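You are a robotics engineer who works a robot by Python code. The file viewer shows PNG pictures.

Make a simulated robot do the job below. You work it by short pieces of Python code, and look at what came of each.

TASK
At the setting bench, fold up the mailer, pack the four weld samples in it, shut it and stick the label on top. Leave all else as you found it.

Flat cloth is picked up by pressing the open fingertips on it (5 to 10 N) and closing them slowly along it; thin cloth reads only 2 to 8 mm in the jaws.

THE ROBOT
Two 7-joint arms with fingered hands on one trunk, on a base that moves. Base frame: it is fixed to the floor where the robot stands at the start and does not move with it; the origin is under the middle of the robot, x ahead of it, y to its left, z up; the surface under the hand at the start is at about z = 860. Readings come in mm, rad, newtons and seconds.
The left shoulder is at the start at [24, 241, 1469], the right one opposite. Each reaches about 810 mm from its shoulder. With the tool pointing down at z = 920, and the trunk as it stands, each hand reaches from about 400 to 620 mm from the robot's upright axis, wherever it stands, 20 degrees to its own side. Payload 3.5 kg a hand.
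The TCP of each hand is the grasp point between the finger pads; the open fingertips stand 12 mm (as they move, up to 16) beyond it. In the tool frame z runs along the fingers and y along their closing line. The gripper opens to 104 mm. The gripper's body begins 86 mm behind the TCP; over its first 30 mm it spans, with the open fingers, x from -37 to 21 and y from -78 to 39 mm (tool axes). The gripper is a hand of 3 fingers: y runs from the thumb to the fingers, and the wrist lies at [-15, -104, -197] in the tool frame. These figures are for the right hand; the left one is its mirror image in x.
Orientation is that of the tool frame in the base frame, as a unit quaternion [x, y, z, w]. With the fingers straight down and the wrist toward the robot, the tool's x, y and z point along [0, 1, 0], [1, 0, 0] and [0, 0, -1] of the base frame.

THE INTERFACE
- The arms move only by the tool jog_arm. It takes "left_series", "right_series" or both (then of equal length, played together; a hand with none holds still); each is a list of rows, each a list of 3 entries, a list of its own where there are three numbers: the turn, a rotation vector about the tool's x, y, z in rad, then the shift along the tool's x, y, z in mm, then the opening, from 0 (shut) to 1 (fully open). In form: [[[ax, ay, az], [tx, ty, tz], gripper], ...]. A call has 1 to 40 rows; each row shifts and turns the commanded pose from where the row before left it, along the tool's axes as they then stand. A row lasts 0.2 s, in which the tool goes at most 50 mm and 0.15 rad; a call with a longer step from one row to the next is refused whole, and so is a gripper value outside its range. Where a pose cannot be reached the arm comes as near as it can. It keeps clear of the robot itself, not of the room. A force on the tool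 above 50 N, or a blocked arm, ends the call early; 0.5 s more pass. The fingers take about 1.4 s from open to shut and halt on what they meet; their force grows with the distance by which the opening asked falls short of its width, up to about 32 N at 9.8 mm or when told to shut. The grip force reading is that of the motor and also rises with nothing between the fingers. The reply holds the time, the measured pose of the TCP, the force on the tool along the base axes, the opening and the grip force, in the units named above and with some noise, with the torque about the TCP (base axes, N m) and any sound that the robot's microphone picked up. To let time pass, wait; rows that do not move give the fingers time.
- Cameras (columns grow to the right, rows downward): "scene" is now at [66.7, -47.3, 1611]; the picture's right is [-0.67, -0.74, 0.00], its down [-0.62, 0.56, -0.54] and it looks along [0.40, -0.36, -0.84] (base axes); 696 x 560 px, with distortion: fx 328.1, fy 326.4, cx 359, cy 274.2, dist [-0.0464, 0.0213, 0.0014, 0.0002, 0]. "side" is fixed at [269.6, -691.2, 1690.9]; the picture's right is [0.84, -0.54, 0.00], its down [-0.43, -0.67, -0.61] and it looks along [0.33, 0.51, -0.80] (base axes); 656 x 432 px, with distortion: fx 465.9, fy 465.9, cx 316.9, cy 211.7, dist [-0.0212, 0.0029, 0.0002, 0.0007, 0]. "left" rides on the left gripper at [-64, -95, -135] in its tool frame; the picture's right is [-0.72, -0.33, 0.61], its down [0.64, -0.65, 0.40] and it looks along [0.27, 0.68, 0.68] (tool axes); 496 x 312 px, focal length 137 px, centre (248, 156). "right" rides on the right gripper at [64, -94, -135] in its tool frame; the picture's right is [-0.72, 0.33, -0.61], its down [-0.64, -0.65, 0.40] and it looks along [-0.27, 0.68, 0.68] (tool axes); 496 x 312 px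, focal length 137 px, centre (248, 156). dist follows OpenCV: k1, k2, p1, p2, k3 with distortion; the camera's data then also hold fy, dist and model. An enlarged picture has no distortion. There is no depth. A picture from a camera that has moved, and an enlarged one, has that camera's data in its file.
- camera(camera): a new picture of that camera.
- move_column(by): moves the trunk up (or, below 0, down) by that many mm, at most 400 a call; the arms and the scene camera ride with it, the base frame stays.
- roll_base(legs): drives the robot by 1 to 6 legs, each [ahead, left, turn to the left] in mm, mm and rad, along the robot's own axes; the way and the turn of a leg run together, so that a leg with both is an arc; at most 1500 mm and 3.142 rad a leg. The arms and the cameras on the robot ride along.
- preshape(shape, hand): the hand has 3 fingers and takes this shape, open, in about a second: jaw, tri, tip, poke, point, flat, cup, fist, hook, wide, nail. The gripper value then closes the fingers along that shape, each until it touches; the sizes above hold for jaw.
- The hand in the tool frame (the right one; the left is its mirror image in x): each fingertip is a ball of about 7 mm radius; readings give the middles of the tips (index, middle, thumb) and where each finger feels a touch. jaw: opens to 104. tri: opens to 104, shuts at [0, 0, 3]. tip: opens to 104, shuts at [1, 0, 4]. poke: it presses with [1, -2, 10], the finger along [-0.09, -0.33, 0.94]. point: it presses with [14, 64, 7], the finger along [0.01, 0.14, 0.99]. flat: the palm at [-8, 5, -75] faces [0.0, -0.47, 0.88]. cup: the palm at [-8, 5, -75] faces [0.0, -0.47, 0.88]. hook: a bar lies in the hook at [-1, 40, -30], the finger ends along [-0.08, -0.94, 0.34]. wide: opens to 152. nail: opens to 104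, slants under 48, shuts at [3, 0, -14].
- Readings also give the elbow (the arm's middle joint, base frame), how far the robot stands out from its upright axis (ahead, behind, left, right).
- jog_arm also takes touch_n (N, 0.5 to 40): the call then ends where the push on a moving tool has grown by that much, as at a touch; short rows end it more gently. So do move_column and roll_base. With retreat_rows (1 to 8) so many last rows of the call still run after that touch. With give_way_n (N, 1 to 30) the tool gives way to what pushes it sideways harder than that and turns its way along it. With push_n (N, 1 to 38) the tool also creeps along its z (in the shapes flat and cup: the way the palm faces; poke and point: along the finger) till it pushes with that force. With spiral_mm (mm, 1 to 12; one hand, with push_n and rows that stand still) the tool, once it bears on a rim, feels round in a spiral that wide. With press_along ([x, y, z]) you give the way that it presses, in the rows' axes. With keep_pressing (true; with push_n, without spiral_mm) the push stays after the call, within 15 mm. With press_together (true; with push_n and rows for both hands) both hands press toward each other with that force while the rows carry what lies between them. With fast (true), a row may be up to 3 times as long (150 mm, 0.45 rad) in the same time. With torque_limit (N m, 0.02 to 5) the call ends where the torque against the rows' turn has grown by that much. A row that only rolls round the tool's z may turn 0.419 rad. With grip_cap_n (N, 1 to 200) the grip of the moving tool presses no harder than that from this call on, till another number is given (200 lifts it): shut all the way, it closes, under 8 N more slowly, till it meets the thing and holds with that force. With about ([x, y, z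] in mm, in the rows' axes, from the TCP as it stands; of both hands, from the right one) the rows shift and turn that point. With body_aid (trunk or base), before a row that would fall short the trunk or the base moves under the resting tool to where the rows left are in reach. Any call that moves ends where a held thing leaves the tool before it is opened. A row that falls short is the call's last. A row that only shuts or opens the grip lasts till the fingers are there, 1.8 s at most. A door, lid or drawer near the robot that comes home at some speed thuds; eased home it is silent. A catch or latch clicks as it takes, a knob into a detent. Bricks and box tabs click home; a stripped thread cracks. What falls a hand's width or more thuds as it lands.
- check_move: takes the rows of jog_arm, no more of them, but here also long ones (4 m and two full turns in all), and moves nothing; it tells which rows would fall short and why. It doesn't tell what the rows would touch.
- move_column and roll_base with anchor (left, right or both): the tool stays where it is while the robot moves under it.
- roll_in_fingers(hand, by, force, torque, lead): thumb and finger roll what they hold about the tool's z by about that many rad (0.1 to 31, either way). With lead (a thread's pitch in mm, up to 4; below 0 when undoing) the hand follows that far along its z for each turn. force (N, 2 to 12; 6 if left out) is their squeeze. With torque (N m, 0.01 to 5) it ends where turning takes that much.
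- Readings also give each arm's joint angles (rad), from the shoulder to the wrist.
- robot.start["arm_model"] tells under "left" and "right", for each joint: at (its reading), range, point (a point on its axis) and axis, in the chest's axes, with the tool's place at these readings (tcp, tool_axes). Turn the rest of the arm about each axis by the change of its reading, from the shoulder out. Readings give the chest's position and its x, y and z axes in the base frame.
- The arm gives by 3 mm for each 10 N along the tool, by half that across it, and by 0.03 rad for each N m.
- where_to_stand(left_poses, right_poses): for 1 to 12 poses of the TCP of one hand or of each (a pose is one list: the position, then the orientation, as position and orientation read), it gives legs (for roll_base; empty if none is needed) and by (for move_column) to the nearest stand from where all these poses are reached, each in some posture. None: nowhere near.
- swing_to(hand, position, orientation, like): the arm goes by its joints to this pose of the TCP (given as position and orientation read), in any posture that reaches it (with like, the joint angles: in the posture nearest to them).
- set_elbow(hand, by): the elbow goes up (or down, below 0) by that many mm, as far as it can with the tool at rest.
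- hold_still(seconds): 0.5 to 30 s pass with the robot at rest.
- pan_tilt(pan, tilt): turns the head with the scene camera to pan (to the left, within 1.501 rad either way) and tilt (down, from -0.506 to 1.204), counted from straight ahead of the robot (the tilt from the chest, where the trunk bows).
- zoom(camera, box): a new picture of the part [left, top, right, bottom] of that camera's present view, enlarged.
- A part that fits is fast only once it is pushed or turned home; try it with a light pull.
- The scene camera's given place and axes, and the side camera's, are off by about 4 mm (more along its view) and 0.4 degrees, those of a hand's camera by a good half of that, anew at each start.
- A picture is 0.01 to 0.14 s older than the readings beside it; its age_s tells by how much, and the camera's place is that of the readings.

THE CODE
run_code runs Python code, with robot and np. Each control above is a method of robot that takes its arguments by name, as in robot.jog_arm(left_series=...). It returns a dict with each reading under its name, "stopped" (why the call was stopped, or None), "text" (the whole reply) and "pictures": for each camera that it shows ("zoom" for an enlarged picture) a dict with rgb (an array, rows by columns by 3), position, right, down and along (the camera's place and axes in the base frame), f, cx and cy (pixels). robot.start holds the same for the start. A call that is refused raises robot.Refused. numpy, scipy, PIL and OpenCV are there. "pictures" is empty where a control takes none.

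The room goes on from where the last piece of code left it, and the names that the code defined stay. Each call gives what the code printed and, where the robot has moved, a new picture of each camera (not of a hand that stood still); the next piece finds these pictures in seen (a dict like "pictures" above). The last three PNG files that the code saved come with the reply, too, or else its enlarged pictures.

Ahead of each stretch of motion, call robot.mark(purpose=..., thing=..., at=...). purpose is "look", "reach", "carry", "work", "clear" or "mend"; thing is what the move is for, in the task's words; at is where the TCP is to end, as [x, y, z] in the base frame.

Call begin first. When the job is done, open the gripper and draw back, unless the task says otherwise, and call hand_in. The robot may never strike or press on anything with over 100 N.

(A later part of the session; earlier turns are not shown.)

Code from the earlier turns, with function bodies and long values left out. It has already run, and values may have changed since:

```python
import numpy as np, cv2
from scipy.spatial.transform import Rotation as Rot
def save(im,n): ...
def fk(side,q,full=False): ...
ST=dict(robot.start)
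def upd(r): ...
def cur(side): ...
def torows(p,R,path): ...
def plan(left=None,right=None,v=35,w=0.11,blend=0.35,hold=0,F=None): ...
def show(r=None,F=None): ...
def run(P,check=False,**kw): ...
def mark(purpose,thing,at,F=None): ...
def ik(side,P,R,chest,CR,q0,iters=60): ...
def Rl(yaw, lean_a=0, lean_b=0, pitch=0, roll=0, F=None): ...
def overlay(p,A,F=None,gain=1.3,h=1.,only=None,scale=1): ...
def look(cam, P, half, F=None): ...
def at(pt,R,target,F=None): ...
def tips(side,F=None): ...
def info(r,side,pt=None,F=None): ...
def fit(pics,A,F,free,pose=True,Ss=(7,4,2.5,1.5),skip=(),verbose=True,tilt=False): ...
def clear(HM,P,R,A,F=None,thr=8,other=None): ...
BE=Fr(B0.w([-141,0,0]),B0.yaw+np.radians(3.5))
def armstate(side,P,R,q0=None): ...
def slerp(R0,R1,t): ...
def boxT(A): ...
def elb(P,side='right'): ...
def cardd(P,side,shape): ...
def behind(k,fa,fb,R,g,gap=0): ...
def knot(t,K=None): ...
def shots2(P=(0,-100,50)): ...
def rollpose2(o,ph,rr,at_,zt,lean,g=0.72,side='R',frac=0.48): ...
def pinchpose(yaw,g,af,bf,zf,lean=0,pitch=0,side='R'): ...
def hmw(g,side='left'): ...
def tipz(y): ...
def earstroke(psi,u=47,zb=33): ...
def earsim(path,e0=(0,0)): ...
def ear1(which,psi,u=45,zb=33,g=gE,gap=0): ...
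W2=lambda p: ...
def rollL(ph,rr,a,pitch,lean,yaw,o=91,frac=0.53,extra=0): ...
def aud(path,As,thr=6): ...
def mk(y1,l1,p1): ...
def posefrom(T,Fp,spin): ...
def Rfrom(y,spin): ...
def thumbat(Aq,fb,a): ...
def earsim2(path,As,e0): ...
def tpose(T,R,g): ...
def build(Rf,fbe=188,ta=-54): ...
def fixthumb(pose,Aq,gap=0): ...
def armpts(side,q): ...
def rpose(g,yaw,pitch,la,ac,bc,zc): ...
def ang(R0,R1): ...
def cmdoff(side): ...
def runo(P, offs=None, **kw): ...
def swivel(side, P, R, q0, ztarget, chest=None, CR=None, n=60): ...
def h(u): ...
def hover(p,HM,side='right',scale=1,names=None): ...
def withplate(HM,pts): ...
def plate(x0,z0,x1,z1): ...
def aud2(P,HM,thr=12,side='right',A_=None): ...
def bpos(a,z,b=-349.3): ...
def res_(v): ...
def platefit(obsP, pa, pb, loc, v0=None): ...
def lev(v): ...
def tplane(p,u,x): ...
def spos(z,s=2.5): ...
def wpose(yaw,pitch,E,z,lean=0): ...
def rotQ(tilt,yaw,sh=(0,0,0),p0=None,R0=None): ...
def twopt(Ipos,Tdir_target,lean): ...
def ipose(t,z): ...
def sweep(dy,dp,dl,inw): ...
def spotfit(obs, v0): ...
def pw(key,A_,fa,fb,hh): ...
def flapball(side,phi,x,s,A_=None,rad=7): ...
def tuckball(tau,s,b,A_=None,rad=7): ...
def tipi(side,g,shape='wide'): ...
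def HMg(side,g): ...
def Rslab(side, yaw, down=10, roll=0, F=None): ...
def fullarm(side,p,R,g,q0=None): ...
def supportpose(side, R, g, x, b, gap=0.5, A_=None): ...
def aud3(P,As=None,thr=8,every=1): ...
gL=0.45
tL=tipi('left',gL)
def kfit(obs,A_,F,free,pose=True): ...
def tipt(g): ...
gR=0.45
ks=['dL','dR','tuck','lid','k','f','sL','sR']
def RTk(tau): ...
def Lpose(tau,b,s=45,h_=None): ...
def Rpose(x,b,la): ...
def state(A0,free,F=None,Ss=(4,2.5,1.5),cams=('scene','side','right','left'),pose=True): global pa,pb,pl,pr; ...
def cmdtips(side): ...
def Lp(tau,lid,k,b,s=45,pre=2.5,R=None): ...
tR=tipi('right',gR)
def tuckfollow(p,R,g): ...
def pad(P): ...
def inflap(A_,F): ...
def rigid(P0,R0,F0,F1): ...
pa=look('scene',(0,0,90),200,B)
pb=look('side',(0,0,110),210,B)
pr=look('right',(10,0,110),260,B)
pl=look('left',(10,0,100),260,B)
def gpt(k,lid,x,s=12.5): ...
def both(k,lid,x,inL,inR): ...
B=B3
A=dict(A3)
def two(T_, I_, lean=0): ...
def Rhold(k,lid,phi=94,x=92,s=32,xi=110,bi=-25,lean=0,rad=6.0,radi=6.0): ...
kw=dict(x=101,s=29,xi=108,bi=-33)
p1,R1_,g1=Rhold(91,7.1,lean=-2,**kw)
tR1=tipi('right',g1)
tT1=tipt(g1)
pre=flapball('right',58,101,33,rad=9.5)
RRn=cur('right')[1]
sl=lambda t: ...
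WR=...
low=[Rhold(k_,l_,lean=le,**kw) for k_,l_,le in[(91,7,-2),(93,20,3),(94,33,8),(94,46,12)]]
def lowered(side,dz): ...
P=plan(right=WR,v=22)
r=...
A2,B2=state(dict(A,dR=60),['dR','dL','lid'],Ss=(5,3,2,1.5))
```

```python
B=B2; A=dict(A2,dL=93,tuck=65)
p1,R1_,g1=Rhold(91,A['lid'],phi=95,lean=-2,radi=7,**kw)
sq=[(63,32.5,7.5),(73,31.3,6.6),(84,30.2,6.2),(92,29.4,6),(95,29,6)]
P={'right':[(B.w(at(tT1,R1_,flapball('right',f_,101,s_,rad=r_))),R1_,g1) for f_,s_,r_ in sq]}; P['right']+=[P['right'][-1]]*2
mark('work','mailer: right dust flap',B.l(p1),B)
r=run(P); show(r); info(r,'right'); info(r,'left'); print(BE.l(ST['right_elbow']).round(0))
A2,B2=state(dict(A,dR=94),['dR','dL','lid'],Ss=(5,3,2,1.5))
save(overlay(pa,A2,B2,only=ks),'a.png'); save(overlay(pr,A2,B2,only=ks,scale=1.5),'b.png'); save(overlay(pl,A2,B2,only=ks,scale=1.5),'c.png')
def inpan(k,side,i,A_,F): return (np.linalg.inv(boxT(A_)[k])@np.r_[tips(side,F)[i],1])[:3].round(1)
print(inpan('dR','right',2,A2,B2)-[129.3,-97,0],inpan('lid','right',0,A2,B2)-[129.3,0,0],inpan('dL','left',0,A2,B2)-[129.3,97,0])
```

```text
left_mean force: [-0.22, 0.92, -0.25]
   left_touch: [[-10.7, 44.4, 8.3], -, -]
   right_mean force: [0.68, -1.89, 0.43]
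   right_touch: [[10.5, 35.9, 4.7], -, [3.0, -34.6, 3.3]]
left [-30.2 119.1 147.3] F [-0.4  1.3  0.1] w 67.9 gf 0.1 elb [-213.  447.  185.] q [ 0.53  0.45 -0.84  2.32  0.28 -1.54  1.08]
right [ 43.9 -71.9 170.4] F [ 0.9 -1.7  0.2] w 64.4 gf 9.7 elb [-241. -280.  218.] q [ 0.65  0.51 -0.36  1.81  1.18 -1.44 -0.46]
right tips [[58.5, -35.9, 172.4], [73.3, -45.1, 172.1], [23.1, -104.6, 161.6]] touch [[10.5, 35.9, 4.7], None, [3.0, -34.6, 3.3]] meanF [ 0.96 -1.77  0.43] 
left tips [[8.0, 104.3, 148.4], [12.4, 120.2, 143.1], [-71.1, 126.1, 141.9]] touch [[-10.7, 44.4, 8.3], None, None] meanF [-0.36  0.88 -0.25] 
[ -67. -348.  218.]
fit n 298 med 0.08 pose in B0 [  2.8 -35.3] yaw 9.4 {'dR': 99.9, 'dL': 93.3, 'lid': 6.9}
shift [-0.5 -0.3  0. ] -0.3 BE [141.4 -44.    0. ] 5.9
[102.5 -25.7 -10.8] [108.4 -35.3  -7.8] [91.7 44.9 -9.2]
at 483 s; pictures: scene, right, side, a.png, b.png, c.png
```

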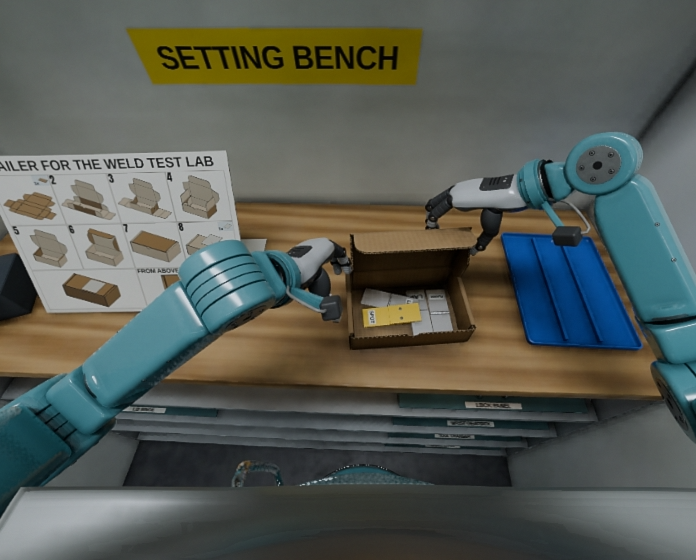

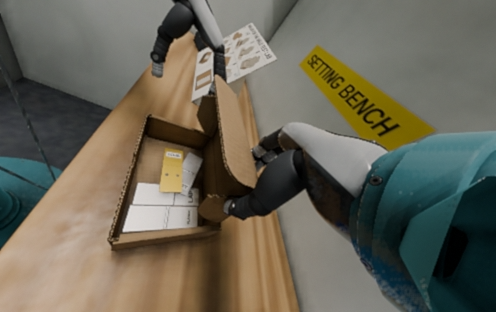

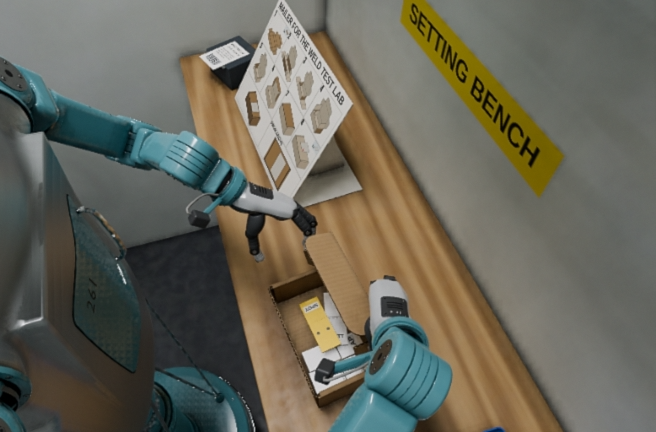

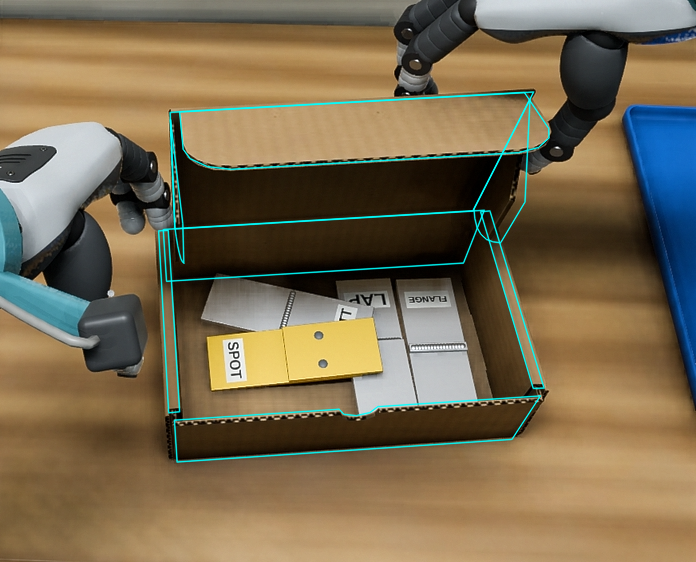

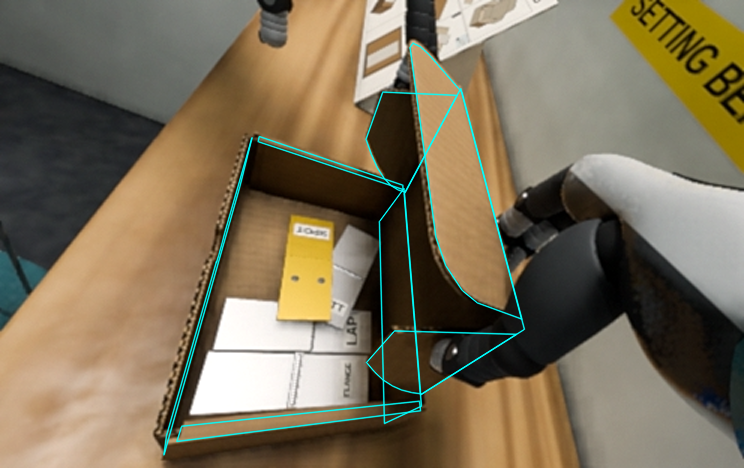

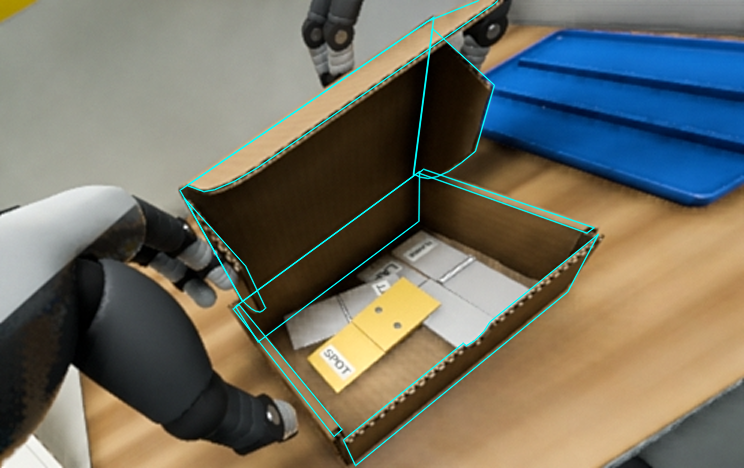

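```python
B=B2; A=dict(A2); RL3=cur('left')[1]
offL=cmdoff('left'); offR=cmdoff('right')
def stage(k,lid,lean,xi,xt,sL,xL,phiR=93,phiL=92):
    p,R,g=Rhold(k,lid,phi=phiR,x=xt,s=29,xi=xi,bi=-33,lean=lean,rad=6.3,radi=5.8)
    return {'right':(p,R,g1),'left':(B.w(at(tL,RL3,flapball('left',phiL,xL,sL,dict(A,k=k,lid=lid),rad=7.5))),RL3,gL)}
print(B.l(cur('right')[0]+offR),B.l(stage(91,6.9,-2,108,101,45,91.7)['right'][0]),B.l(cur('left')[0]+offL),B.l(stage(91,6.9,-2,108,101,45,91.7)['left'][0]))
seq=[(91,8.5,-2,107.5,100.5,43,91.5),(91.5,11.5,-1,106.5,99.5,41,91.5),(92.3,15,0,105.5,98.5,39,91.5),(93,19,2,104.5,97.5,37,91.5),(93.3,21.5,3,104,97,36,91.5)]
L_=[stage(*s_) for s_ in seq+[seq[-1]]*2]; P={s_:[x[s_] for x in L_] for s_ in('left','right')}
mark('work','mailer: lid',B.l(stage(94,46,12,104,97,32,91.5)['right'][0]),B)
r=runo(P,{'left':offL,'right':offR}); show(r); info(r,'right'); info(r,'left'); print(BE.l(ST['right_elbow']).round(0))
A2,B2=state(dict(A,k=93,lid=21),['dR','dL','lid','k'],Ss=(5,3,2,1.5))
save(overlay(pa,A2,B2,only=ks),'a.png'); save(overlay(pr,A2,B2,only=ks,scale=1.5),'b.png'); save(overlay(pl,A2,B2,only=ks,scale=1.5),'c.png')
print(inpan('dR','right',2,A2,B2)-[129.3,-97,0],inpan('lid','right',0,A2,B2)-[129.3,0,0],inpan('dL','left',0,A2,B2)-[129.3,97,0])
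```

```text
[ 43.8733 -72.7575 169.02  ] [ 42.576  -69.4888 168.9053] [-30.6091 118.5965 147.175 ] [-31.3134 118.0994 146.88  ]
   left_mean force: [-0.27, 1.48, -0.76]
   left_touch: [[-10.2, 44.2, 8.6], -, -]
   right_mean force: [1.6, -2.71, 2.53]
   right_touch: [[10.2, 30.9, 6.1], -, [1.1, -32.2, 3.9]]
left [-47.  120.1 129.2] F [ 0.3  1.3 -0.5] w 67.9 gf 0.1 elb [-230.  455.  177.] q [ 0.47  0.46 -0.88  2.34  0.21 -1.51  1.09]
right [ 13.8 -69.2 155.9] F [ 1.9 -2.8  3.3] w 56.9 gf 1.1 elb [-289. -295.  194.] q [ 0.44  0.56 -0.27  1.95  1.24 -1.3  -0.6 ]
right tips [[23.5, -37.0, 162.1], [39.1, -45.5, 161.5], [-3.2, -102.0, 142.5]] touch [[10.2, 30.9, 6.1], None, [1.1, -32.2, 3.9]] meanF [ 2.   -2.43  2.53] 
left tips [[-8.8, 105.5, 130.3], [-4.5, 121.5, 125.0], [-88.0, 126.8, 123.8]] touch [[-10.2, 44.2, 8.6], None, None] meanF [-0.5   1.42 -0.76] 
[-115. -367.  194.]
fit n 313 med 0.02 pose in B0 [  2.2 -33.9] yaw 9.35 {'dR': 97.0, 'dL': 94.9, 'lid': 22.2, 'k': 92.8}
shift [-0.4  1.5  0. ] -0.1 BE [140.9 -42.5   0. ] 5.8
[ 99.3 -25.6  -8.6] [105.8 -38.4  -4.9] [90.7 36.3 -9.2]
at 485 s; pictures: scene, right, left, side, a.png, b.png, c.png
```

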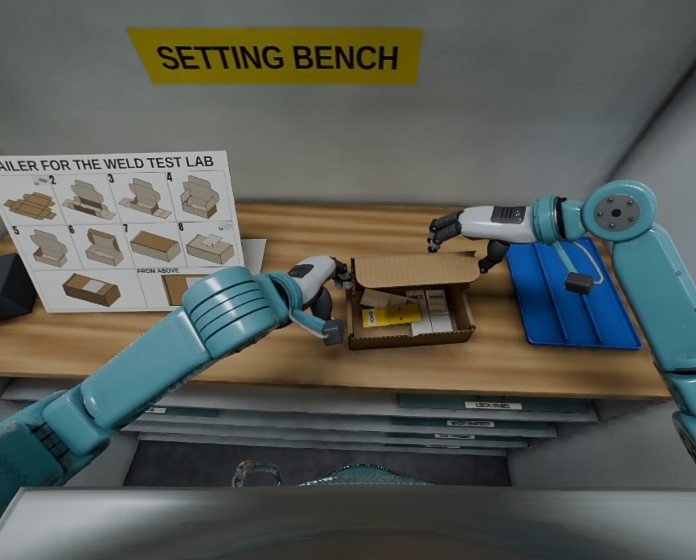

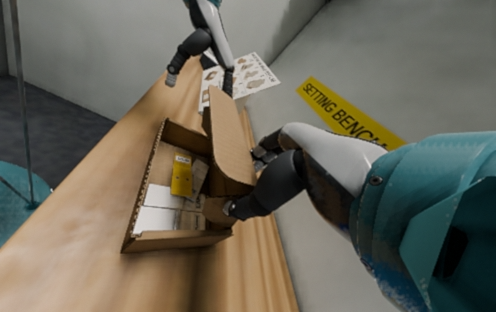

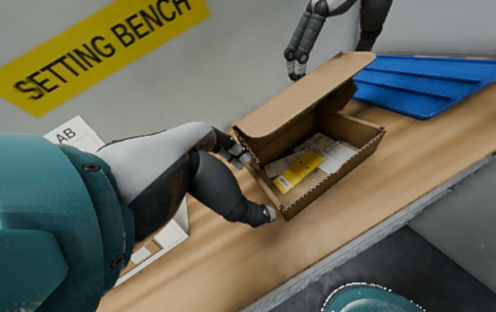

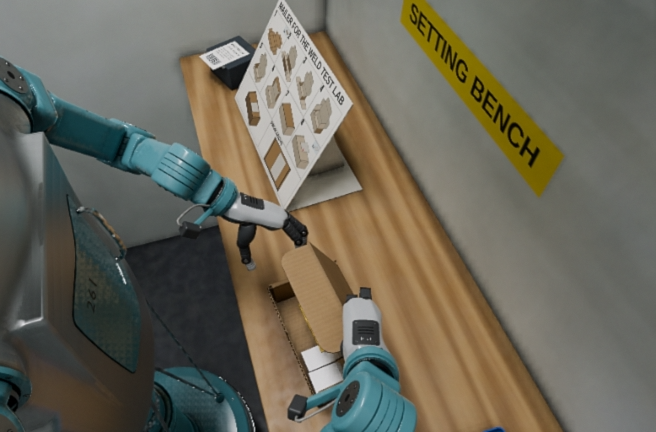

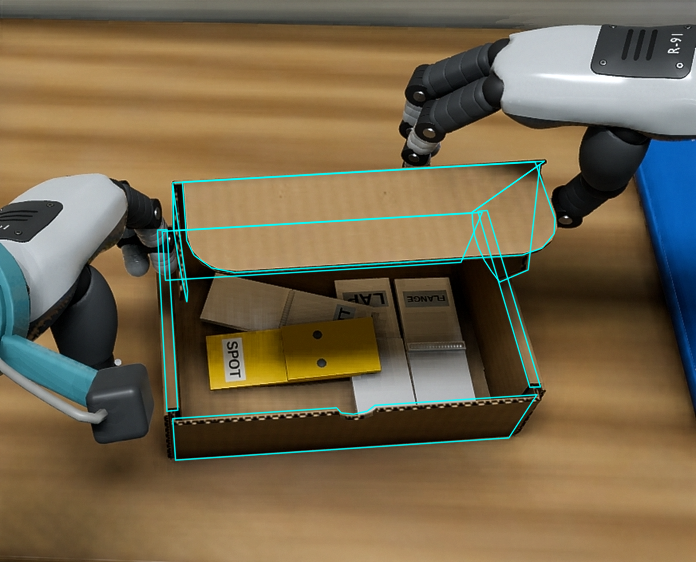

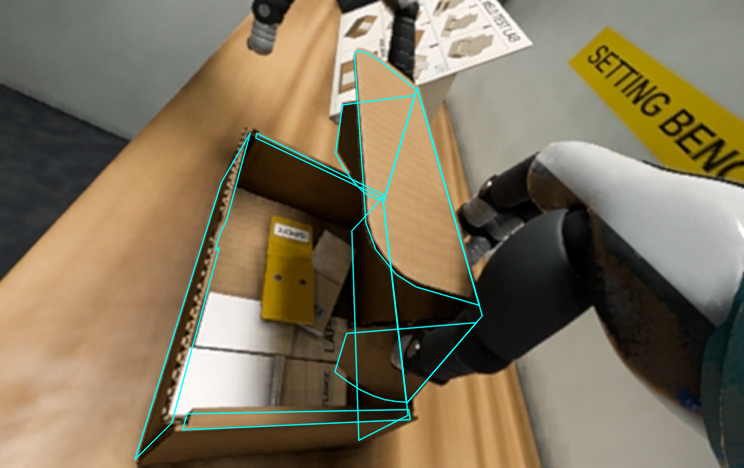

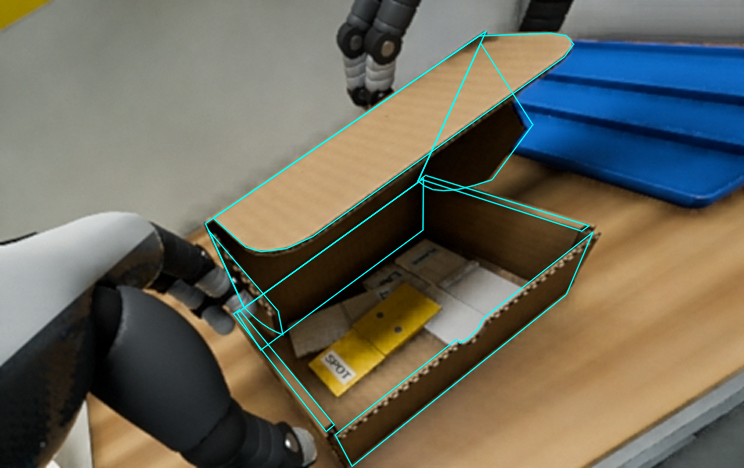

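```python
B=B2; A=dict(A2)
offL=cmdoff('left'); offR=cmdoff('right')
print(B.l(cur('right')[0]+offR),B.l(stage(92.8,22.2,3,104,97,36,91.5)['right'][0]))
seq=[(93,25,4,104,97,35,91.5,92,91),(93,30,6,104,97,34,91.5,91,91),(93,36,8,104,97,33,91.5,90,90),(93,42,10,104,97,32,91.5,89,90),(93,46,11,104,97,31,91.5,88,89),(93,48,12,104,97,31,91.5,87,89)]
L_=[stage(*s_) for s_ in seq+[seq[-1]]*2]; P={s_:[x[s_] for x in L_] for s_ in('left','right')}
print(elb(P).round(0)[-1]); aud3({k:v[-1:] for k,v in P.items()},dict(A,k=93,lid=48,dL=89,dR=89),thr=10)
r=runo(P,{'left':offL,'right':offR}); show(r); info(r,'right'); info(r,'left'); print(BE.l(ST['right_elbow']).round(0))
A2,B2=state(dict(A,k=93,lid=48,dL=90,dR=90),['dR','dL','lid','k','tuck'],Ss=(5,3,2,1.5))
save(overlay(pa,A2,B2,only=ks),'a.png'); save(overlay(pr,A2,B2,only=ks,scale=1.5),'b.png'); save(overlay(pl,A2,B2,only=ks,scale=1.5),'c.png')
print(inpan('dR','right',2,A2,B2)-[129.3,-97,0],inpan('lid','right',0,A2,B2)-[129.3,0,0],inpan('dL','left',0,A2,B2)-[129.3,97,0])
```

```text
[ 13.7843 -68.5382 153.852 ] [ 13.1065 -69.6457 153.3825]
[-179. -380.  180.]
0 l [-67. 120.  96.] e0 q4 2.33 q6 -1.41 {'index/dL': 1.9, 'index/lid': 9.3, 'indextip/dL': -0.0} | r [-20. -71. 122.] e0 q4 2.00 q6 -1.12 {'index/lid': 1.6, 'indextip/lid': -2.3, 'middletip/lid': 9.4, 'thumb/dR': 0.2, 'thumbtip/dR': -2.0}
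   left_mean force: [0.07, 0.18, -0.4]
   right_mean force: [1.04, -1.21, 1.91]
   right_touch: [[8.9, 33.6, 9.3], -, [1.0, -32.3, 5.4]]
left [-66.6 119.5  95.1] F [1.3 0.1 0.2] w 68.0 gf 0.0 elb [-257.  464.  168.] q [ 0.37  0.51 -0.94  2.33  0.11 -1.4   1.12]
right [-19.8 -71.8 123.5] F [ 0.8 -1.6  2.7] w 57.9 gf 0.4 elb [-351. -304.  178.] q [ 0.18  0.59 -0.18  2.    1.39 -1.14 -0.98]
right tips [[-14.6, -37.5, 133.7], [0.9, -45.9, 135.1], [-30.1, -105.1, 105.3]] touch [[8.9, 33.6, 9.3], None, [1.0, -32.3, 5.4]] meanF [ 1.22 -1.03  1.91] 
left tips [[-26.6, 105.3, 96.4], [-24.0, 121.0, 91.1], [-107.6, 126.2, 89.5]] touch None meanF [ 0.04  0.19 -0.4 ] 
[-178. -381.  178.]
fit n 205 med 0.06 pose in B0 [  1.3 -33.8] yaw 8.98 {'dR': 74.1, 'dL': 127.0, 'lid': 49.9, 'k': 91.8, 'tuck': 65.8}
shift [-0.8  0.2  0. ] -0.4 BE [140.  -42.4   0. ] 5.5
[ 98.8 -26.4  -0.2] [104.5 -37.8  -5.6] [ 91.6  19.7 -23.8]
at 487 s; pictures: scene, right, left, side, a.png, b.png, c.png
```

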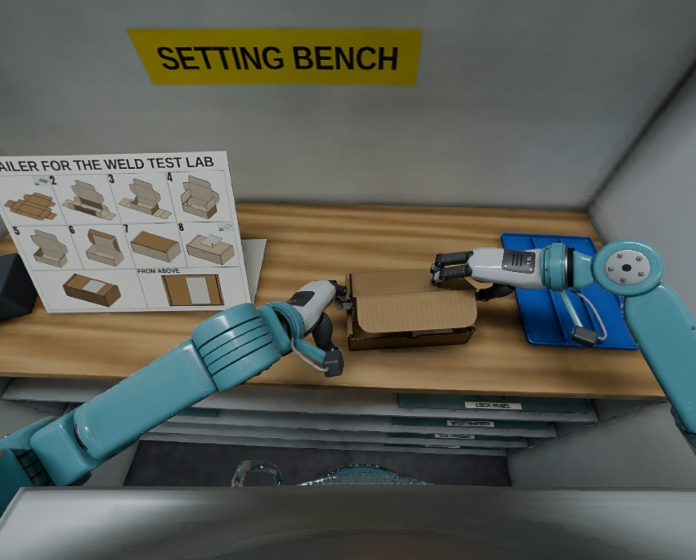

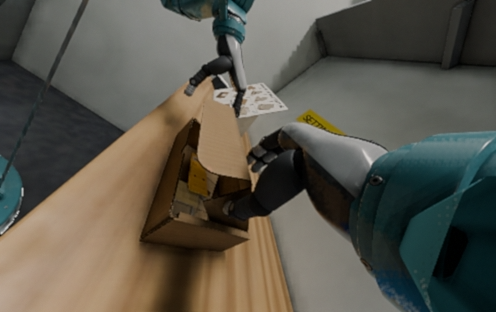

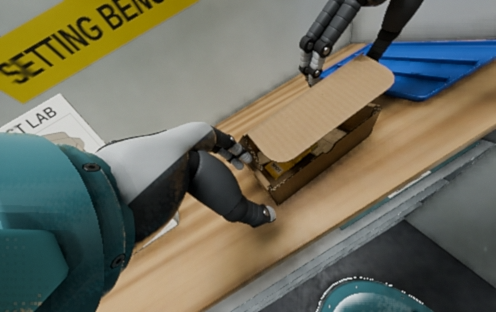

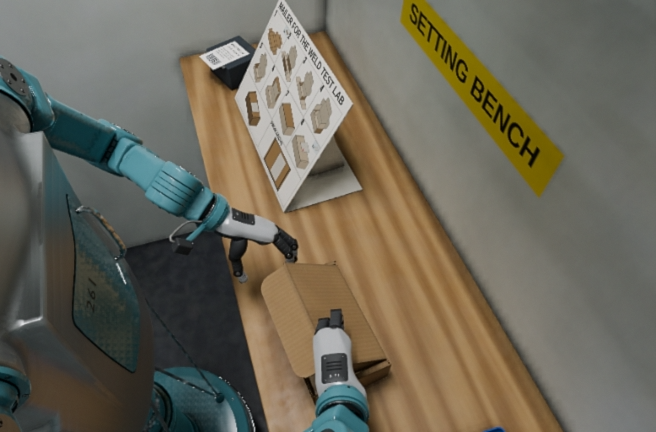

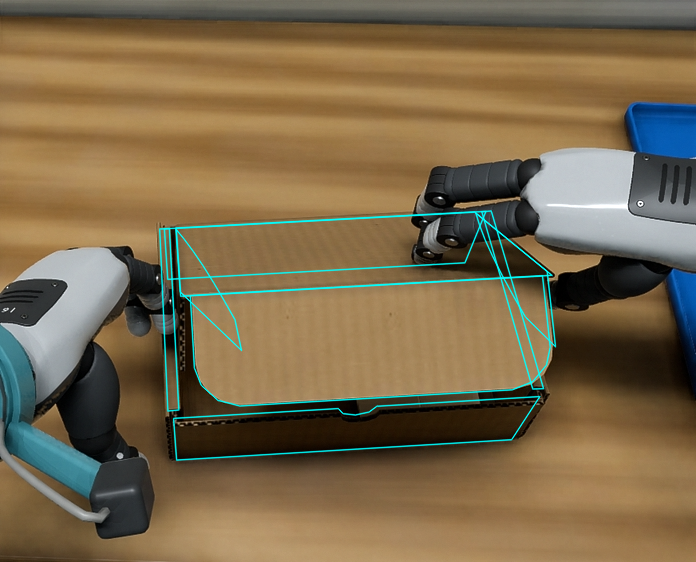

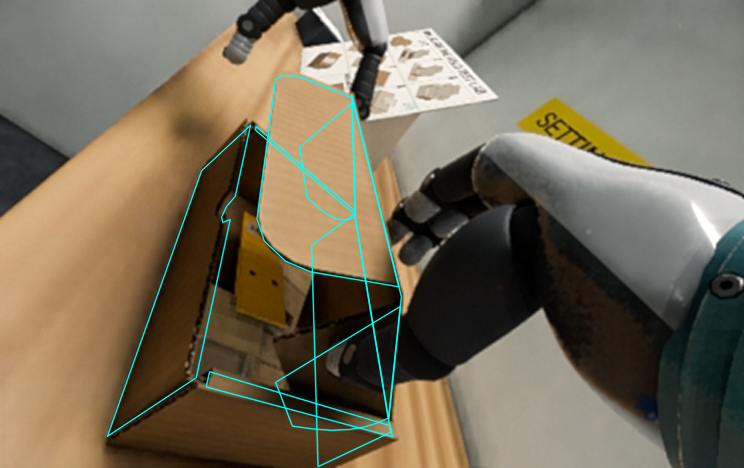

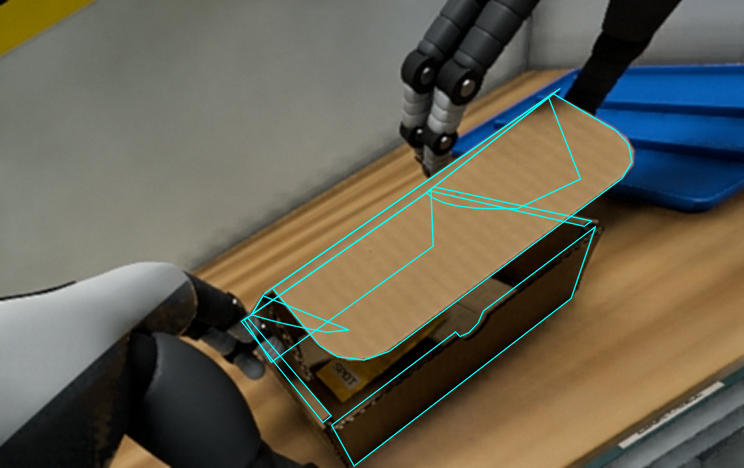

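```python
A3,B3=fit([pa,pb,pr,pl],dict(A2,dL=88,dR=89,f=86),B2,['lid','tuck','f'],True,(2.5,1.5),skip=('dL','dR')); print(B2.l(B3.o).round(1))
B=B3; A=dict(A3)
print('front wall top inner',pw('f',A,-129.5,-30,2),'hinge',pw('lid',A,129.3,0,1),'tip',pw('tuck',A,316.5,-30,0))
gC=0.07; tM=np.array([11,7+76*gC,4.])
def mk(psi,tau,k=None):
    k=A['k'] if k is None else k; return dict(A,k=k,lid=180-k-psi,tuck=tau)
for yaw,la,lb in[(-85,10,10),(-80,15,15),(-90,8,20),(-75,15,5)]:
    R=Rl(yaw,la,lb); print(yaw,la,lb); q=None
    for psi,tau,s_ in[(38,66,45),(33,88,44),(29,106,43),(23.5,106,36)]:
        A_=mk(psi,tau); p=B.w(at(tM,R,tuckball(tau,s_,-30,A_))); H,q,e,J=fullarm('left',p,R,gC,q)
        print('  ',psi,tau,round(e),q.round(2),'wr',BE.l(J[5]).round(0),pw('tuck',A_,316.5,-30,0).round(1),clear(H,p,R,A_,thr=6))
```

```text
fit n 192 med 0.03 pose in B0 [  1.5 -33.8] yaw 8.99 {'lid': 50.0, 'tuck': 65.5, 'f': 88.3}
[ 0.1 -0.   0. ]
front wall top inner [-67.3269 -30.      64.0025] hinge [64.4962  0.     63.768 ] tip [-88.9779 -30.     118.4503]
-85 10 10
   38 66 0 [ 0.97  0.32 -1.36  2.03  0.73 -1.    0.12] wr [ 11.  66. 304.] [-88.9 -30.  117.5] {'indextip/tuck': 5.8, 'middle/tuck': 2.9, 'middletip/tuck': -0.5, 'thumb/tuck': 4.5, 'thumbtip/tuck': 1.1}
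   33 88 0 [ 0.94  0.33 -1.39  1.97  0.71 -0.93  0.08] wr [ 16.  66. 277.] [-78.1 -30.   87.9] {'middle/tuck': 1.8, 'middletip/tuck': -0.5}
   29 106 0 [ 0.93  0.33 -1.4   1.91  0.72 -0.88  0.04] wr [ 26.  67. 261.] [-62.9 -30.   70.8] {'middle/tuck': 0.5, 'middletip/tuck': -0.5}
   23.5 106 0 [ 0.92  0.33 -1.4   1.9   0.71 -0.86  0.04] wr [ 25.  67. 255.] [-62.9 -30.   58.6] {'middle/lid': 5.7, 'middle/tuck': 0.2, 'middletip/tuck': -0.5}
-80 15 15
   38 66 0 [ 0.91  0.37 -1.39  2.1   0.5  -0.92  0.24] wr [-12.  77. 284.] [-88.9 -30.  117.5] {'indextip/tuck': 4.9, 'middle/tuck': 3.2, 'middletip/tuck': -0.5, 'thumb/tuck': 2.3, 'thumbtip/tuck': -0.6}
   33 88 0 [ 0.87  0.38 -1.41  2.03  0.47 -0.84  0.22] wr [ -6.  78. 258.] [-78.1 -30.   87.9] {'middle/tuck': 2.1, 'middletip/tuck': -0.5, 'thumbtip/tuck': 5.9}
   29 106 0 [ 0.86  0.38 -1.43  1.97  0.48 -0.77  0.19] wr [  3.  79. 241.] [-62.9 -30.   70.8] {'middle/tuck': 0.6, 'middletip/tuck': -0.5}
   23.5 106 0 [ 0.85  0.38 -1.43  1.96  0.47 -0.76  0.19] wr [  3.  79. 235.] [-62.9 -30.   58.6] {'middle/tuck': 0.3, 'middletip/tuck': -0.5}
-90 8 20
   38 66 0 [ 1.06  0.44 -1.48  2.    0.88 -0.64  0.  ] wr [ 28.  96. 278.] [-88.9 -30.  117.5] {'middle/tuck': 3.5, 'middletip/tuck': -0.5, 'thumb/tuck': -0.8, 'thumbtip/tuck': -3.3}
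   33 88 0 [ 1.03  0.43 -1.52  1.93  0.88 -0.57 -0.05] wr [ 33.  97. 251.] [-78.1 -30.   87.9] {'middle/tuck': 2.4, 'middletip/tuck': -0.5, 'thumb/tuck': 4.5, 'thumbtip/tuck': 2.8}
   29 106 0 [ 1.03  0.42 -1.55  1.86  0.92 -0.51 -0.11] wr [ 43.  98. 235.] [-62.9 -30.   70.8] {'middle/tuck': 0.9, 'middletip/tuck': -0.5}
   23.5 106 0 [ 1.02  0.42 -1.55  1.85  0.92 -0.5  -0.11] wr [ 42.  97. 229.] [-62.9 -30.   58.6] {'middle/tuck': 0.5, 'middletip/tuck': -0.5, 'thumbtip/f': 4.4}
-75 15 5
   38 66 0 [ 0.89  0.23 -1.35  2.09  0.44 -1.24  0.31] wr [-25.  43. 307.] [-88.9 -30.  117.5] {'indextip/tuck': 4.5, 'middle/tuck': 2.5, 'middletip/tuck': -0.5, 'thumbtip/tuck': 3.7}
   33 88 0 [ 0.85  0.25 -1.37  2.03  0.4  -1.15  0.29] wr [-20.  44. 280.] [-78.1 -30.   87.9] {'middle/tuck': 1.3, 'middletip/tuck': -0.5}
   29 106 0 [ 0.84  0.26 -1.38  1.98  0.4  -1.09  0.27] wr [-10.  45. 264.] [-62.9 -30.   70.8] {'middle/tuck': 0.0, 'middletip/tuck': -0.5}
   23.5 106 0 [ 0.83  0.26 -1.39  1.97  0.39 -1.08  0.27] wr [-11.  45. 258.] [-62.9 -30.   58.6] {'middle/lid': 3.5, 'middle/tuck': -0.3, 'middletip/tuck': -0.5}
at 487 s; pictures: none, as the robot has not moved
```

```python
RL5=Rl(-85,10,6); RLn=cur('left')[1]; sl=lambda t: slerp(RLn,RL5,t)
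offR=cmdoff('right'); offL=cmdoff('left'); RRn=cur('right')[1]; g2=0.56; tR2=tipi('right',g2)
print((B.R.T@RRn).T.round(2),(offR@B.R).round(1),ST['right_fingertips'])
bT=-32
A0=mk(38.3,65.5); pre=tuckball(65.5,45,bT,A0,rad=11)
WL=[((-72,135,122),sl(.15),0.36),((-88,95,165),sl(.5),0.15),(at(tM,RL5,pre+[-4,22,24]),RL5,gC),(at(tM,RL5,pre),RL5,gC)]
PLl=plan(left=WL,v=24,w=0.13)['left']; n=len(PLl); print(n)
RR5=B.R@Rot.from_euler('z',4,degrees=True).as_matrix()@B.R.T@RRn
def Rlid(A_,x,b=-36,g=g2,R=None,rad=4.5): 
    R=RR5 if R is None else R; return (B.w(at(tipi('right',g),R,pw('lid',A_,129.3+x,b,-rad))),R,g)
PRr=[]
for i in range(n):
    u=np.clip((i+1)/4,0,1); t=np.clip((i-1)/(n-3),0,1); t=t*t*(3-2*t)
    g_=0.415+(g2-0.415)*u; PRr.append(Rlid(A0,104.5-46*t,-37.5+1.5*t,g_,slerp(RRn,RR5,t)))
P={'left':PLl,'right':PRr}
aud3(P,A0,thr=7,every=2)
for psi in(29,15,0,-3): print(psi,clear(HMg('right',g2),*Rlid(mk(psi,95),58.5)[:2],mk(psi,95),thr=10))
print(robot.check_move(left_series=torows(cur('left')[0]+offL,RLn,P['left']),right_series=torows(cur('right')[0]+offR,RRn,P['right']))['text'])
fut=[(B.w(at(tM,RL5,tuckball(tau,s_,bT,mk(psi,tau)))),RL5,gC) for psi,tau,s_ in[(38,66,45),(35,77,45),(33,88,44),(29,106,43),(23.5,106,36)]]
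print(robot.check_move(left_series=torows(cur('left')[0]+offL,RLn,P['left']+fut))['text'])
```

```text
[[-0.92  0.36 -0.16]
 [ 0.27  0.87  0.41]
 [ 0.29  0.33 -0.9 ]] [-0.2  0.6 -0.7] [[6.2, 35.4, 3.8], [-11.3, 33.0, 4.3], [0.0, -39.2, 2.3]]
14
0 l [-68. 123. 102.] e0 q4 2.35 q6 -1.39 {'index/dL': 3.2, 'indextip/dL': 1.3} | r [-21. -77. 120.] e0 q4 2.00 q6 -1.13 {'index/lid': 0.8, 'indextip/lid': -3.0, 'thumbtip/dR': 5.8}
2 l [-74. 129. 129.] e0 q4 2.42 q6 -1.35 {'index/lid': 6.5} | r [-21. -82. 117.] e0 q4 1.99 q6 -1.13 {'index/lid': 0.5, 'indextip/lid': -2.9}
4 l [-83. 109. 150.] e0 q4 2.43 q6 -1.35 {} | r [-16. -84. 111.] e0 q4 1.94 q6 -1.14 {'index/lid': 0.3, 'indextip/lid': -3.0}
6 l [-89.  84. 163.] e0 q4 2.39 q6 -1.34 {} | r [ -6. -84. 104.] e0 q4 1.88 q6 -1.15 {'index/lid': 0.3, 'indextip/lid': -3.0}
8 l [-93.  51. 162.] e0 q4 2.30 q6 -1.29 {} | r [  4. -83.  97.] e0 q4 1.81 q6 -1.16 {'index/lid': 0.3, 'indextip/lid': -3.0}
10 l [-97.  18. 160.] e0 q4 2.19 q6 -1.24 {} | r [ 13. -83.  91.] e0 q4 1.75 q6 -1.18 {'index/lid': 0.3, 'indextip/lid': -3.0}
12 l [-96. -14. 142.] e0 q4 2.06 q6 -1.18 {} | r [ 16. -83.  88.] e0 q4 1.72 q6 -1.18 {'index/lid': 0.4, 'indextip/lid': -3.0}
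13 l [-95. -20. 135.] e0 q4 2.02 q6 -1.16 {'middle/tuck': 6.7, 'middletip/tuck': 3.5, 'thumbtip/tuck': 6.5} | r [ 16. -83.  88.] e0 q4 1.72 q6 -1.18 {'index/lid': 0.4, 'indextip/lid': -3.0}
29 {'index/lid': 1.2, 'indextip/lid': -3.0, 'middletip/lid': 6.8}
15 {'index/lid': 2.2, 'indextip/lid': -3.0, 'middle/lid': 9.7, 'middletip/lid': 3.4}
0 {'index/lid': 2.9, 'indextip/lid': -3.0, 'middle/lid': 6.2, 'middletip/lid': -0.7}
-3 {'index/lid': 3.0, 'indextip/lid': -3.0, 'middle/lid': 5.4, 'middletip/lid': -1.5}
every row is in reach
left fingertips at the last pose, as now bent (base frame): [[362.0, -465.0, 996.0], [379.0, -465.0, 998.0], [376.0, -382.0, 988.0]]
right fingertips at the last pose, as now bent (base frame): [[478.0, -470.0, 958.0], [492.0, -479.0, 960.0], [458.0, -536.0, 930.0]]
every row is in reach
left fingertips at the last pose, as now bent (base frame): [[377.0, -467.0, 942.0], [394.0, -468.0, 945.0], [391.0, -385.0, 934.0]]
at 487 s; pictures: scene, side
```

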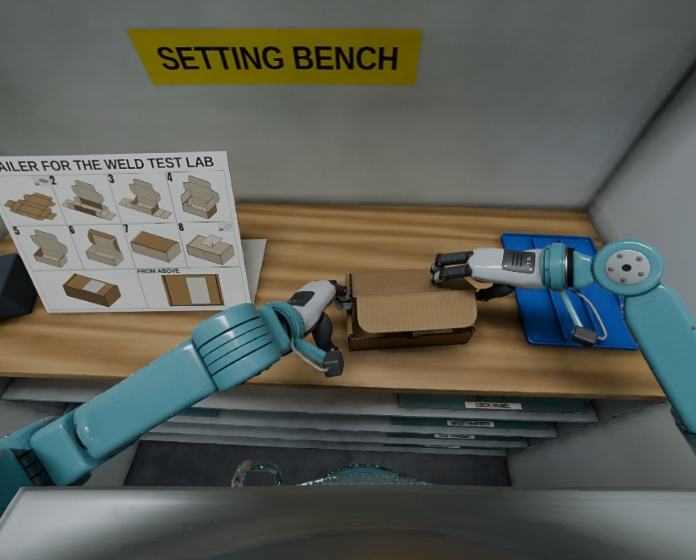

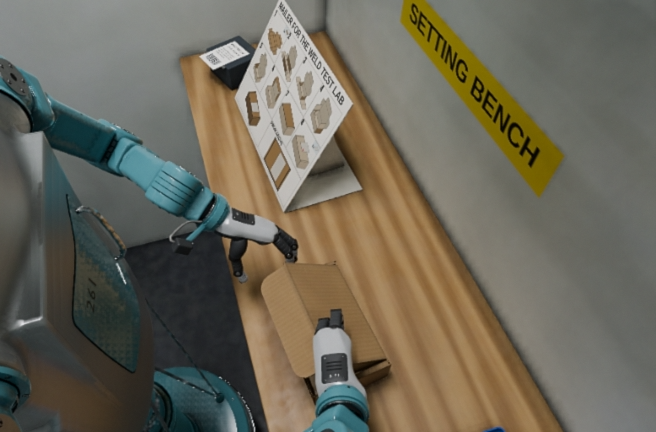

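```python
WL[0]=((-73,143,120),sl(.15),0.36)
PLl=plan(left=WL,v=24,w=0.13)['left']; P=pad({'left':PLl,'right':PRr})
mark('reach','mailer: tuck flap',WL[-1][0],B)
r=runo(P,{'left':offL,'right':offR}); show(r); info(r,'right'); info(r,'left'); print(BE.l(ST['right_elbow']).round(0))
def state2(A0,free,F=None,Ss=(4,2.5,1.5),pose=True):
    global pa,pb,pr,pl
    F=F or B; pa=look('scene',(-10,0,70),160,F); pb=look('side',(-10,0,80),170,F); pr=look('right',(-20,0,70),200,F); pl=look('left',(-20,0,70),200,F)
    A2,B2=fit([pa,pb,pr,pl],A0,F,free,pose,Ss,skip=('dL','dR')); print('shift',B.l(B2.o).round(1),round(np.degrees(B2.yaw-B.yaw),1),'BE',BE.l(B2.o).round(1),round(np.degrees(B2.yaw-BE.yaw),1),'psi',round(180-A2['k']-A2['lid'],1),'tuck tip',pw('tuck',A2,316.5,-30,0).round(1))
    return A2,B2
k2=['tuck','lid','k','f','sL','sR']
A2,B2=state2(A0,['lid','tuck'])
save(overlay(pa,A2,B2,only=k2),'a.png'); save(overlay(pb,A2,B2,only=k2),'b.png'); save(overlay(pr,A2,B2,only=k2,scale=1.5),'c.png')
print(inpan('lid','right',0,A2,B2)-[129.3,0,0],inpan('tuck','left',1,A2,B2)-[259,0,0],ST['left_fingertips'])
```

```text
right_touch: [[9.4, 46.5, 6.4], -, -]
left [-94.7 -20.3 135.4] F [-0.   0.1 -0.5] w 10.3 gf 0.1 elb [-134.  373.  238.] q [ 0.92  0.25 -1.26  2.02  0.73 -1.18  0.07]
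right [ 16.7 -82.2  89.6] F [1.8 1.1 4. ] w 84.3 gf 0.0 elb [-316. -292.  183.] q [ 0.31  0.54 -0.23  1.72  1.49 -1.18 -1.22]
right tips [[22.6, -35.9, 105.6], [38.1, -40.1, 108.0], [7.7, -125.7, 66.1]] touch [[9.4, 46.5, 6.4], None, None] meanF None 
left tips [[-99.6, -29.1, 133.3], [-83.0, -30.6, 135.4], [-95.2, -13.6, 133.8]] touch None meanF None 
[-147. -364.  183.]
fit n 116 med 0.36 pose in B0 [ -0.1 -34.8] yaw 9.52 {'lid': 48.9, 'tuck': 64.7}
shift [-1.7 -0.8  0. ] 0.5 BE [138.5 -43.3   0. ] 6.0 psi 39.2 tuck tip [-88.3 -30.  122. ]
[ 57.8 -35.4  -5.8] [ 45.6 -29.1  -9.2] [[-6.0, 8.1, 2.1], [10.6, 11.0, 3.1], [-0.2, -6.9, 0.8]]
at 490 s; pictures: scene, right, left, side, a.png, b.png, c.png
```

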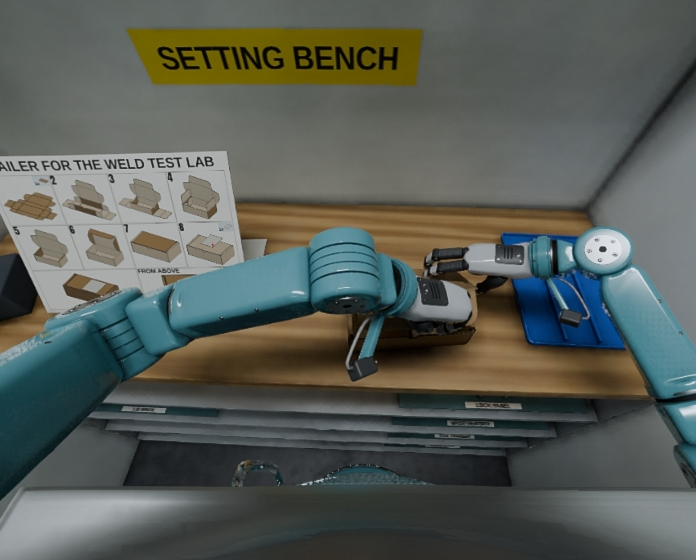

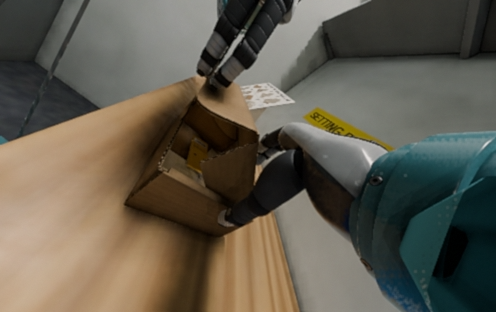

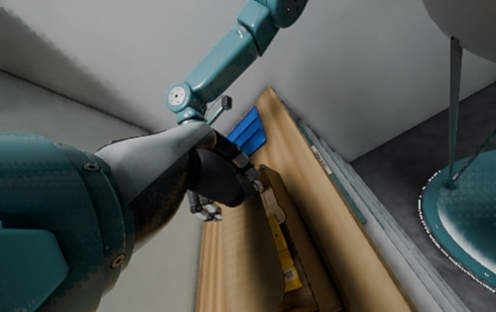

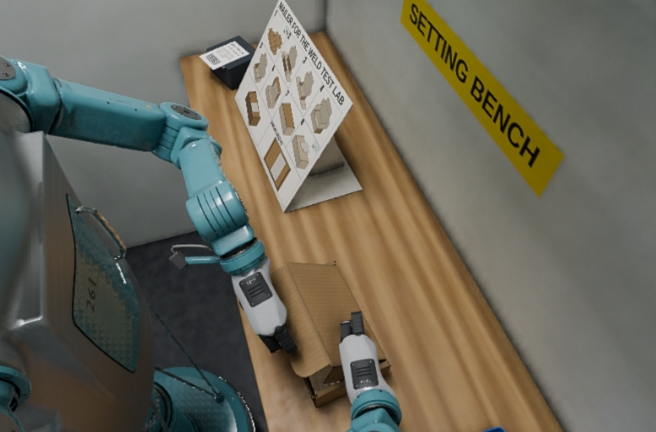

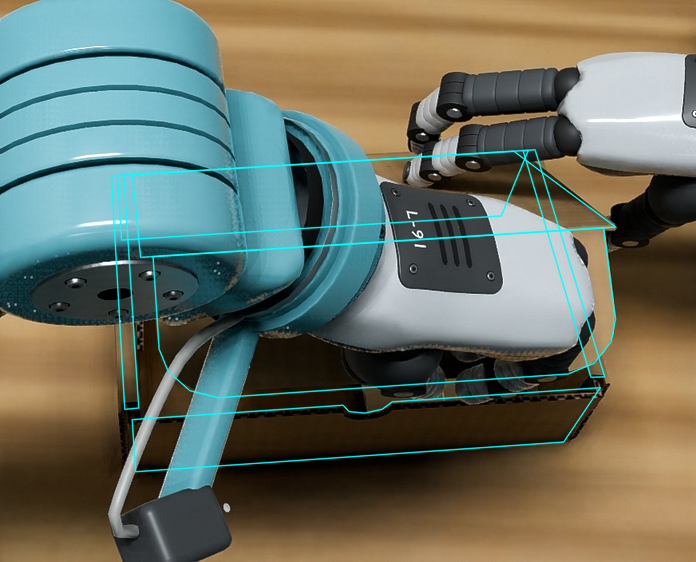

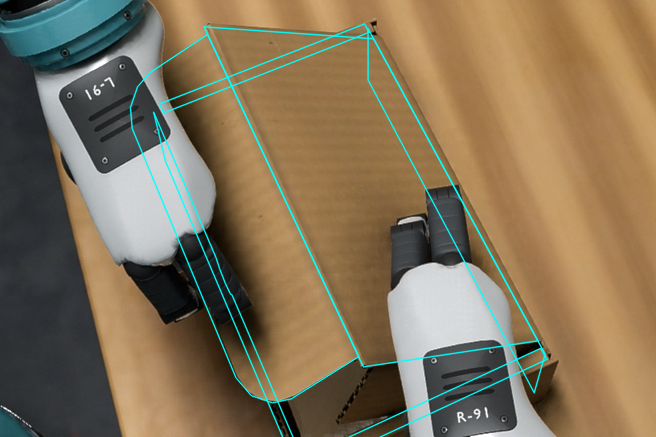

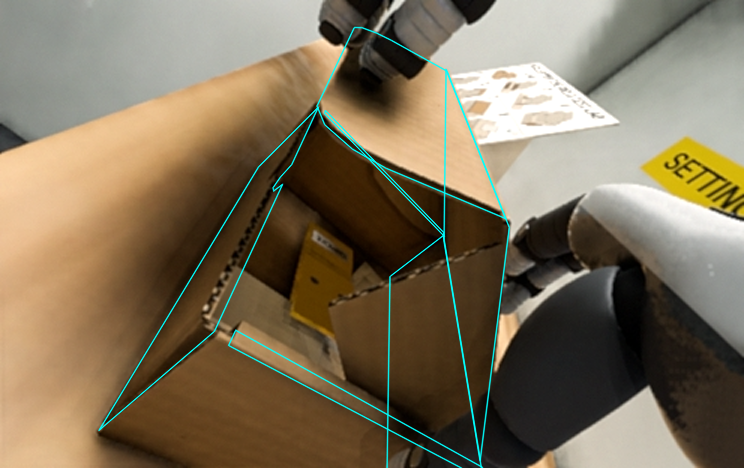

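```python
B=B2; A=dict(A2,f=85); tM=np.array([10.6,11.0,3.1]); offR=cmdoff('right')
seq=[(38.5,66,45,7),(37.5,74,45,5.8),(36,83,44.5,5),(34,92,44,4.4),(32,99,43.5,3.9),(30.5,103,43,3.6)]
P={'left':[(B.w(at(tM,RL5,tuckball(tau,s_,bT,mk(psi,tau),rad=r_))),RL5,gC) for psi,tau,s_,r_ in seq],'right':[Rlid(mk(psi,tau),58,-35.5) for psi,tau,_,_ in seq]}
print(B.l(cur('right')[0]+offR),B.l(Rlid(mk(39.2,65),58,-35.5)[0]),pw('tuck',mk(30.5,103),316.5,-30,0))
for s_ in P: P[s_]+=[P[s_][-1]]*2
mark('work','mailer: tuck flap',B.l(P['left'][-1][0]),B)
r=runo(P,{'right':offR}); show(r); info(r,'right'); info(r,'left')
A2,B2=state2(mk(30.5,102),['lid','tuck','k'])
pz=look('right',(-60,-70,70),60,B)
save(overlay(pb,A2,B2,only=k2),'a.png'); save(overlay(pr,A2,B2,only=k2,scale=1.5),'b.png'); save(cv2.resize(np.clip(pz['rgb']*1.5,0,255).astype(np.uint8),None,fx=1.5,fy=1.5,interpolation=cv2.INTER_CUBIC),'c.png')
print(inpan('lid','right',0,A2,B2)-[129.3,0,0],inpan('tuck','left',1,A2,B2)-[259,0,0])
```

```text
[ 16.5448 -82.1943  88.0261] [ 16.8358 -82.4078  88.3848] [-65.5014 -30.      75.0577]
   left_mean force: [-2.88, 1.26, 1.65]
   left_touch: [-, [15.3, 10.0, 9.7], -]
   right_mean force: [0.56, -0.08, 1.27]
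   right_touch: [[9.9, 46.8, 7.8], -, -]
left [-77.  -20.8  88.8] F [-3.5  0.4  1.4] w 10.4 gf 0.0 elb [-136.  379.  233.] q [ 0.88  0.26 -1.31  1.89  0.71 -1.03 -0.01]
right [ 11.7 -81.4  82.5] F [ 0.9  0.  -0.2] w 84.4 gf 0.1 elb [-324. -291.  178.] q [ 0.28  0.55 -0.23  1.73  1.48 -1.17 -1.23]
right tips [[17.9, -35.0, 98.2], [33.3, -39.3, 100.7], [2.3, -124.9, 59.3]] touch [[9.9, 46.8, 7.8], None, None] meanF [0.57 0.01 1.27] 
left tips [[-81.6, -34.0, 85.0], [-64.9, -32.5, 88.4], [-77.4, -8.2, 84.4]] touch [None, [15.3, 10.0, 9.7], None] meanF [-3.04  0.8   1.65] 
fit n 99 med 0.44 pose in B0 [  2.1 -33.9] yaw 10.03 {'lid': 55.6, 'tuck': 106.9, 'k': 95.1}
shift [2.3 0.5 0. ] 0.5 BE [140.8 -42.6   0. ] 6.5 psi 29.3 tuck tip [-65.5 -30.   71.1]
[ 56.7 -35.6  -6.9] [ 41.1 -32.3  -5.6]
at 492 s; pictures: scene, right, left, side, a.png, b.png, c.png
```

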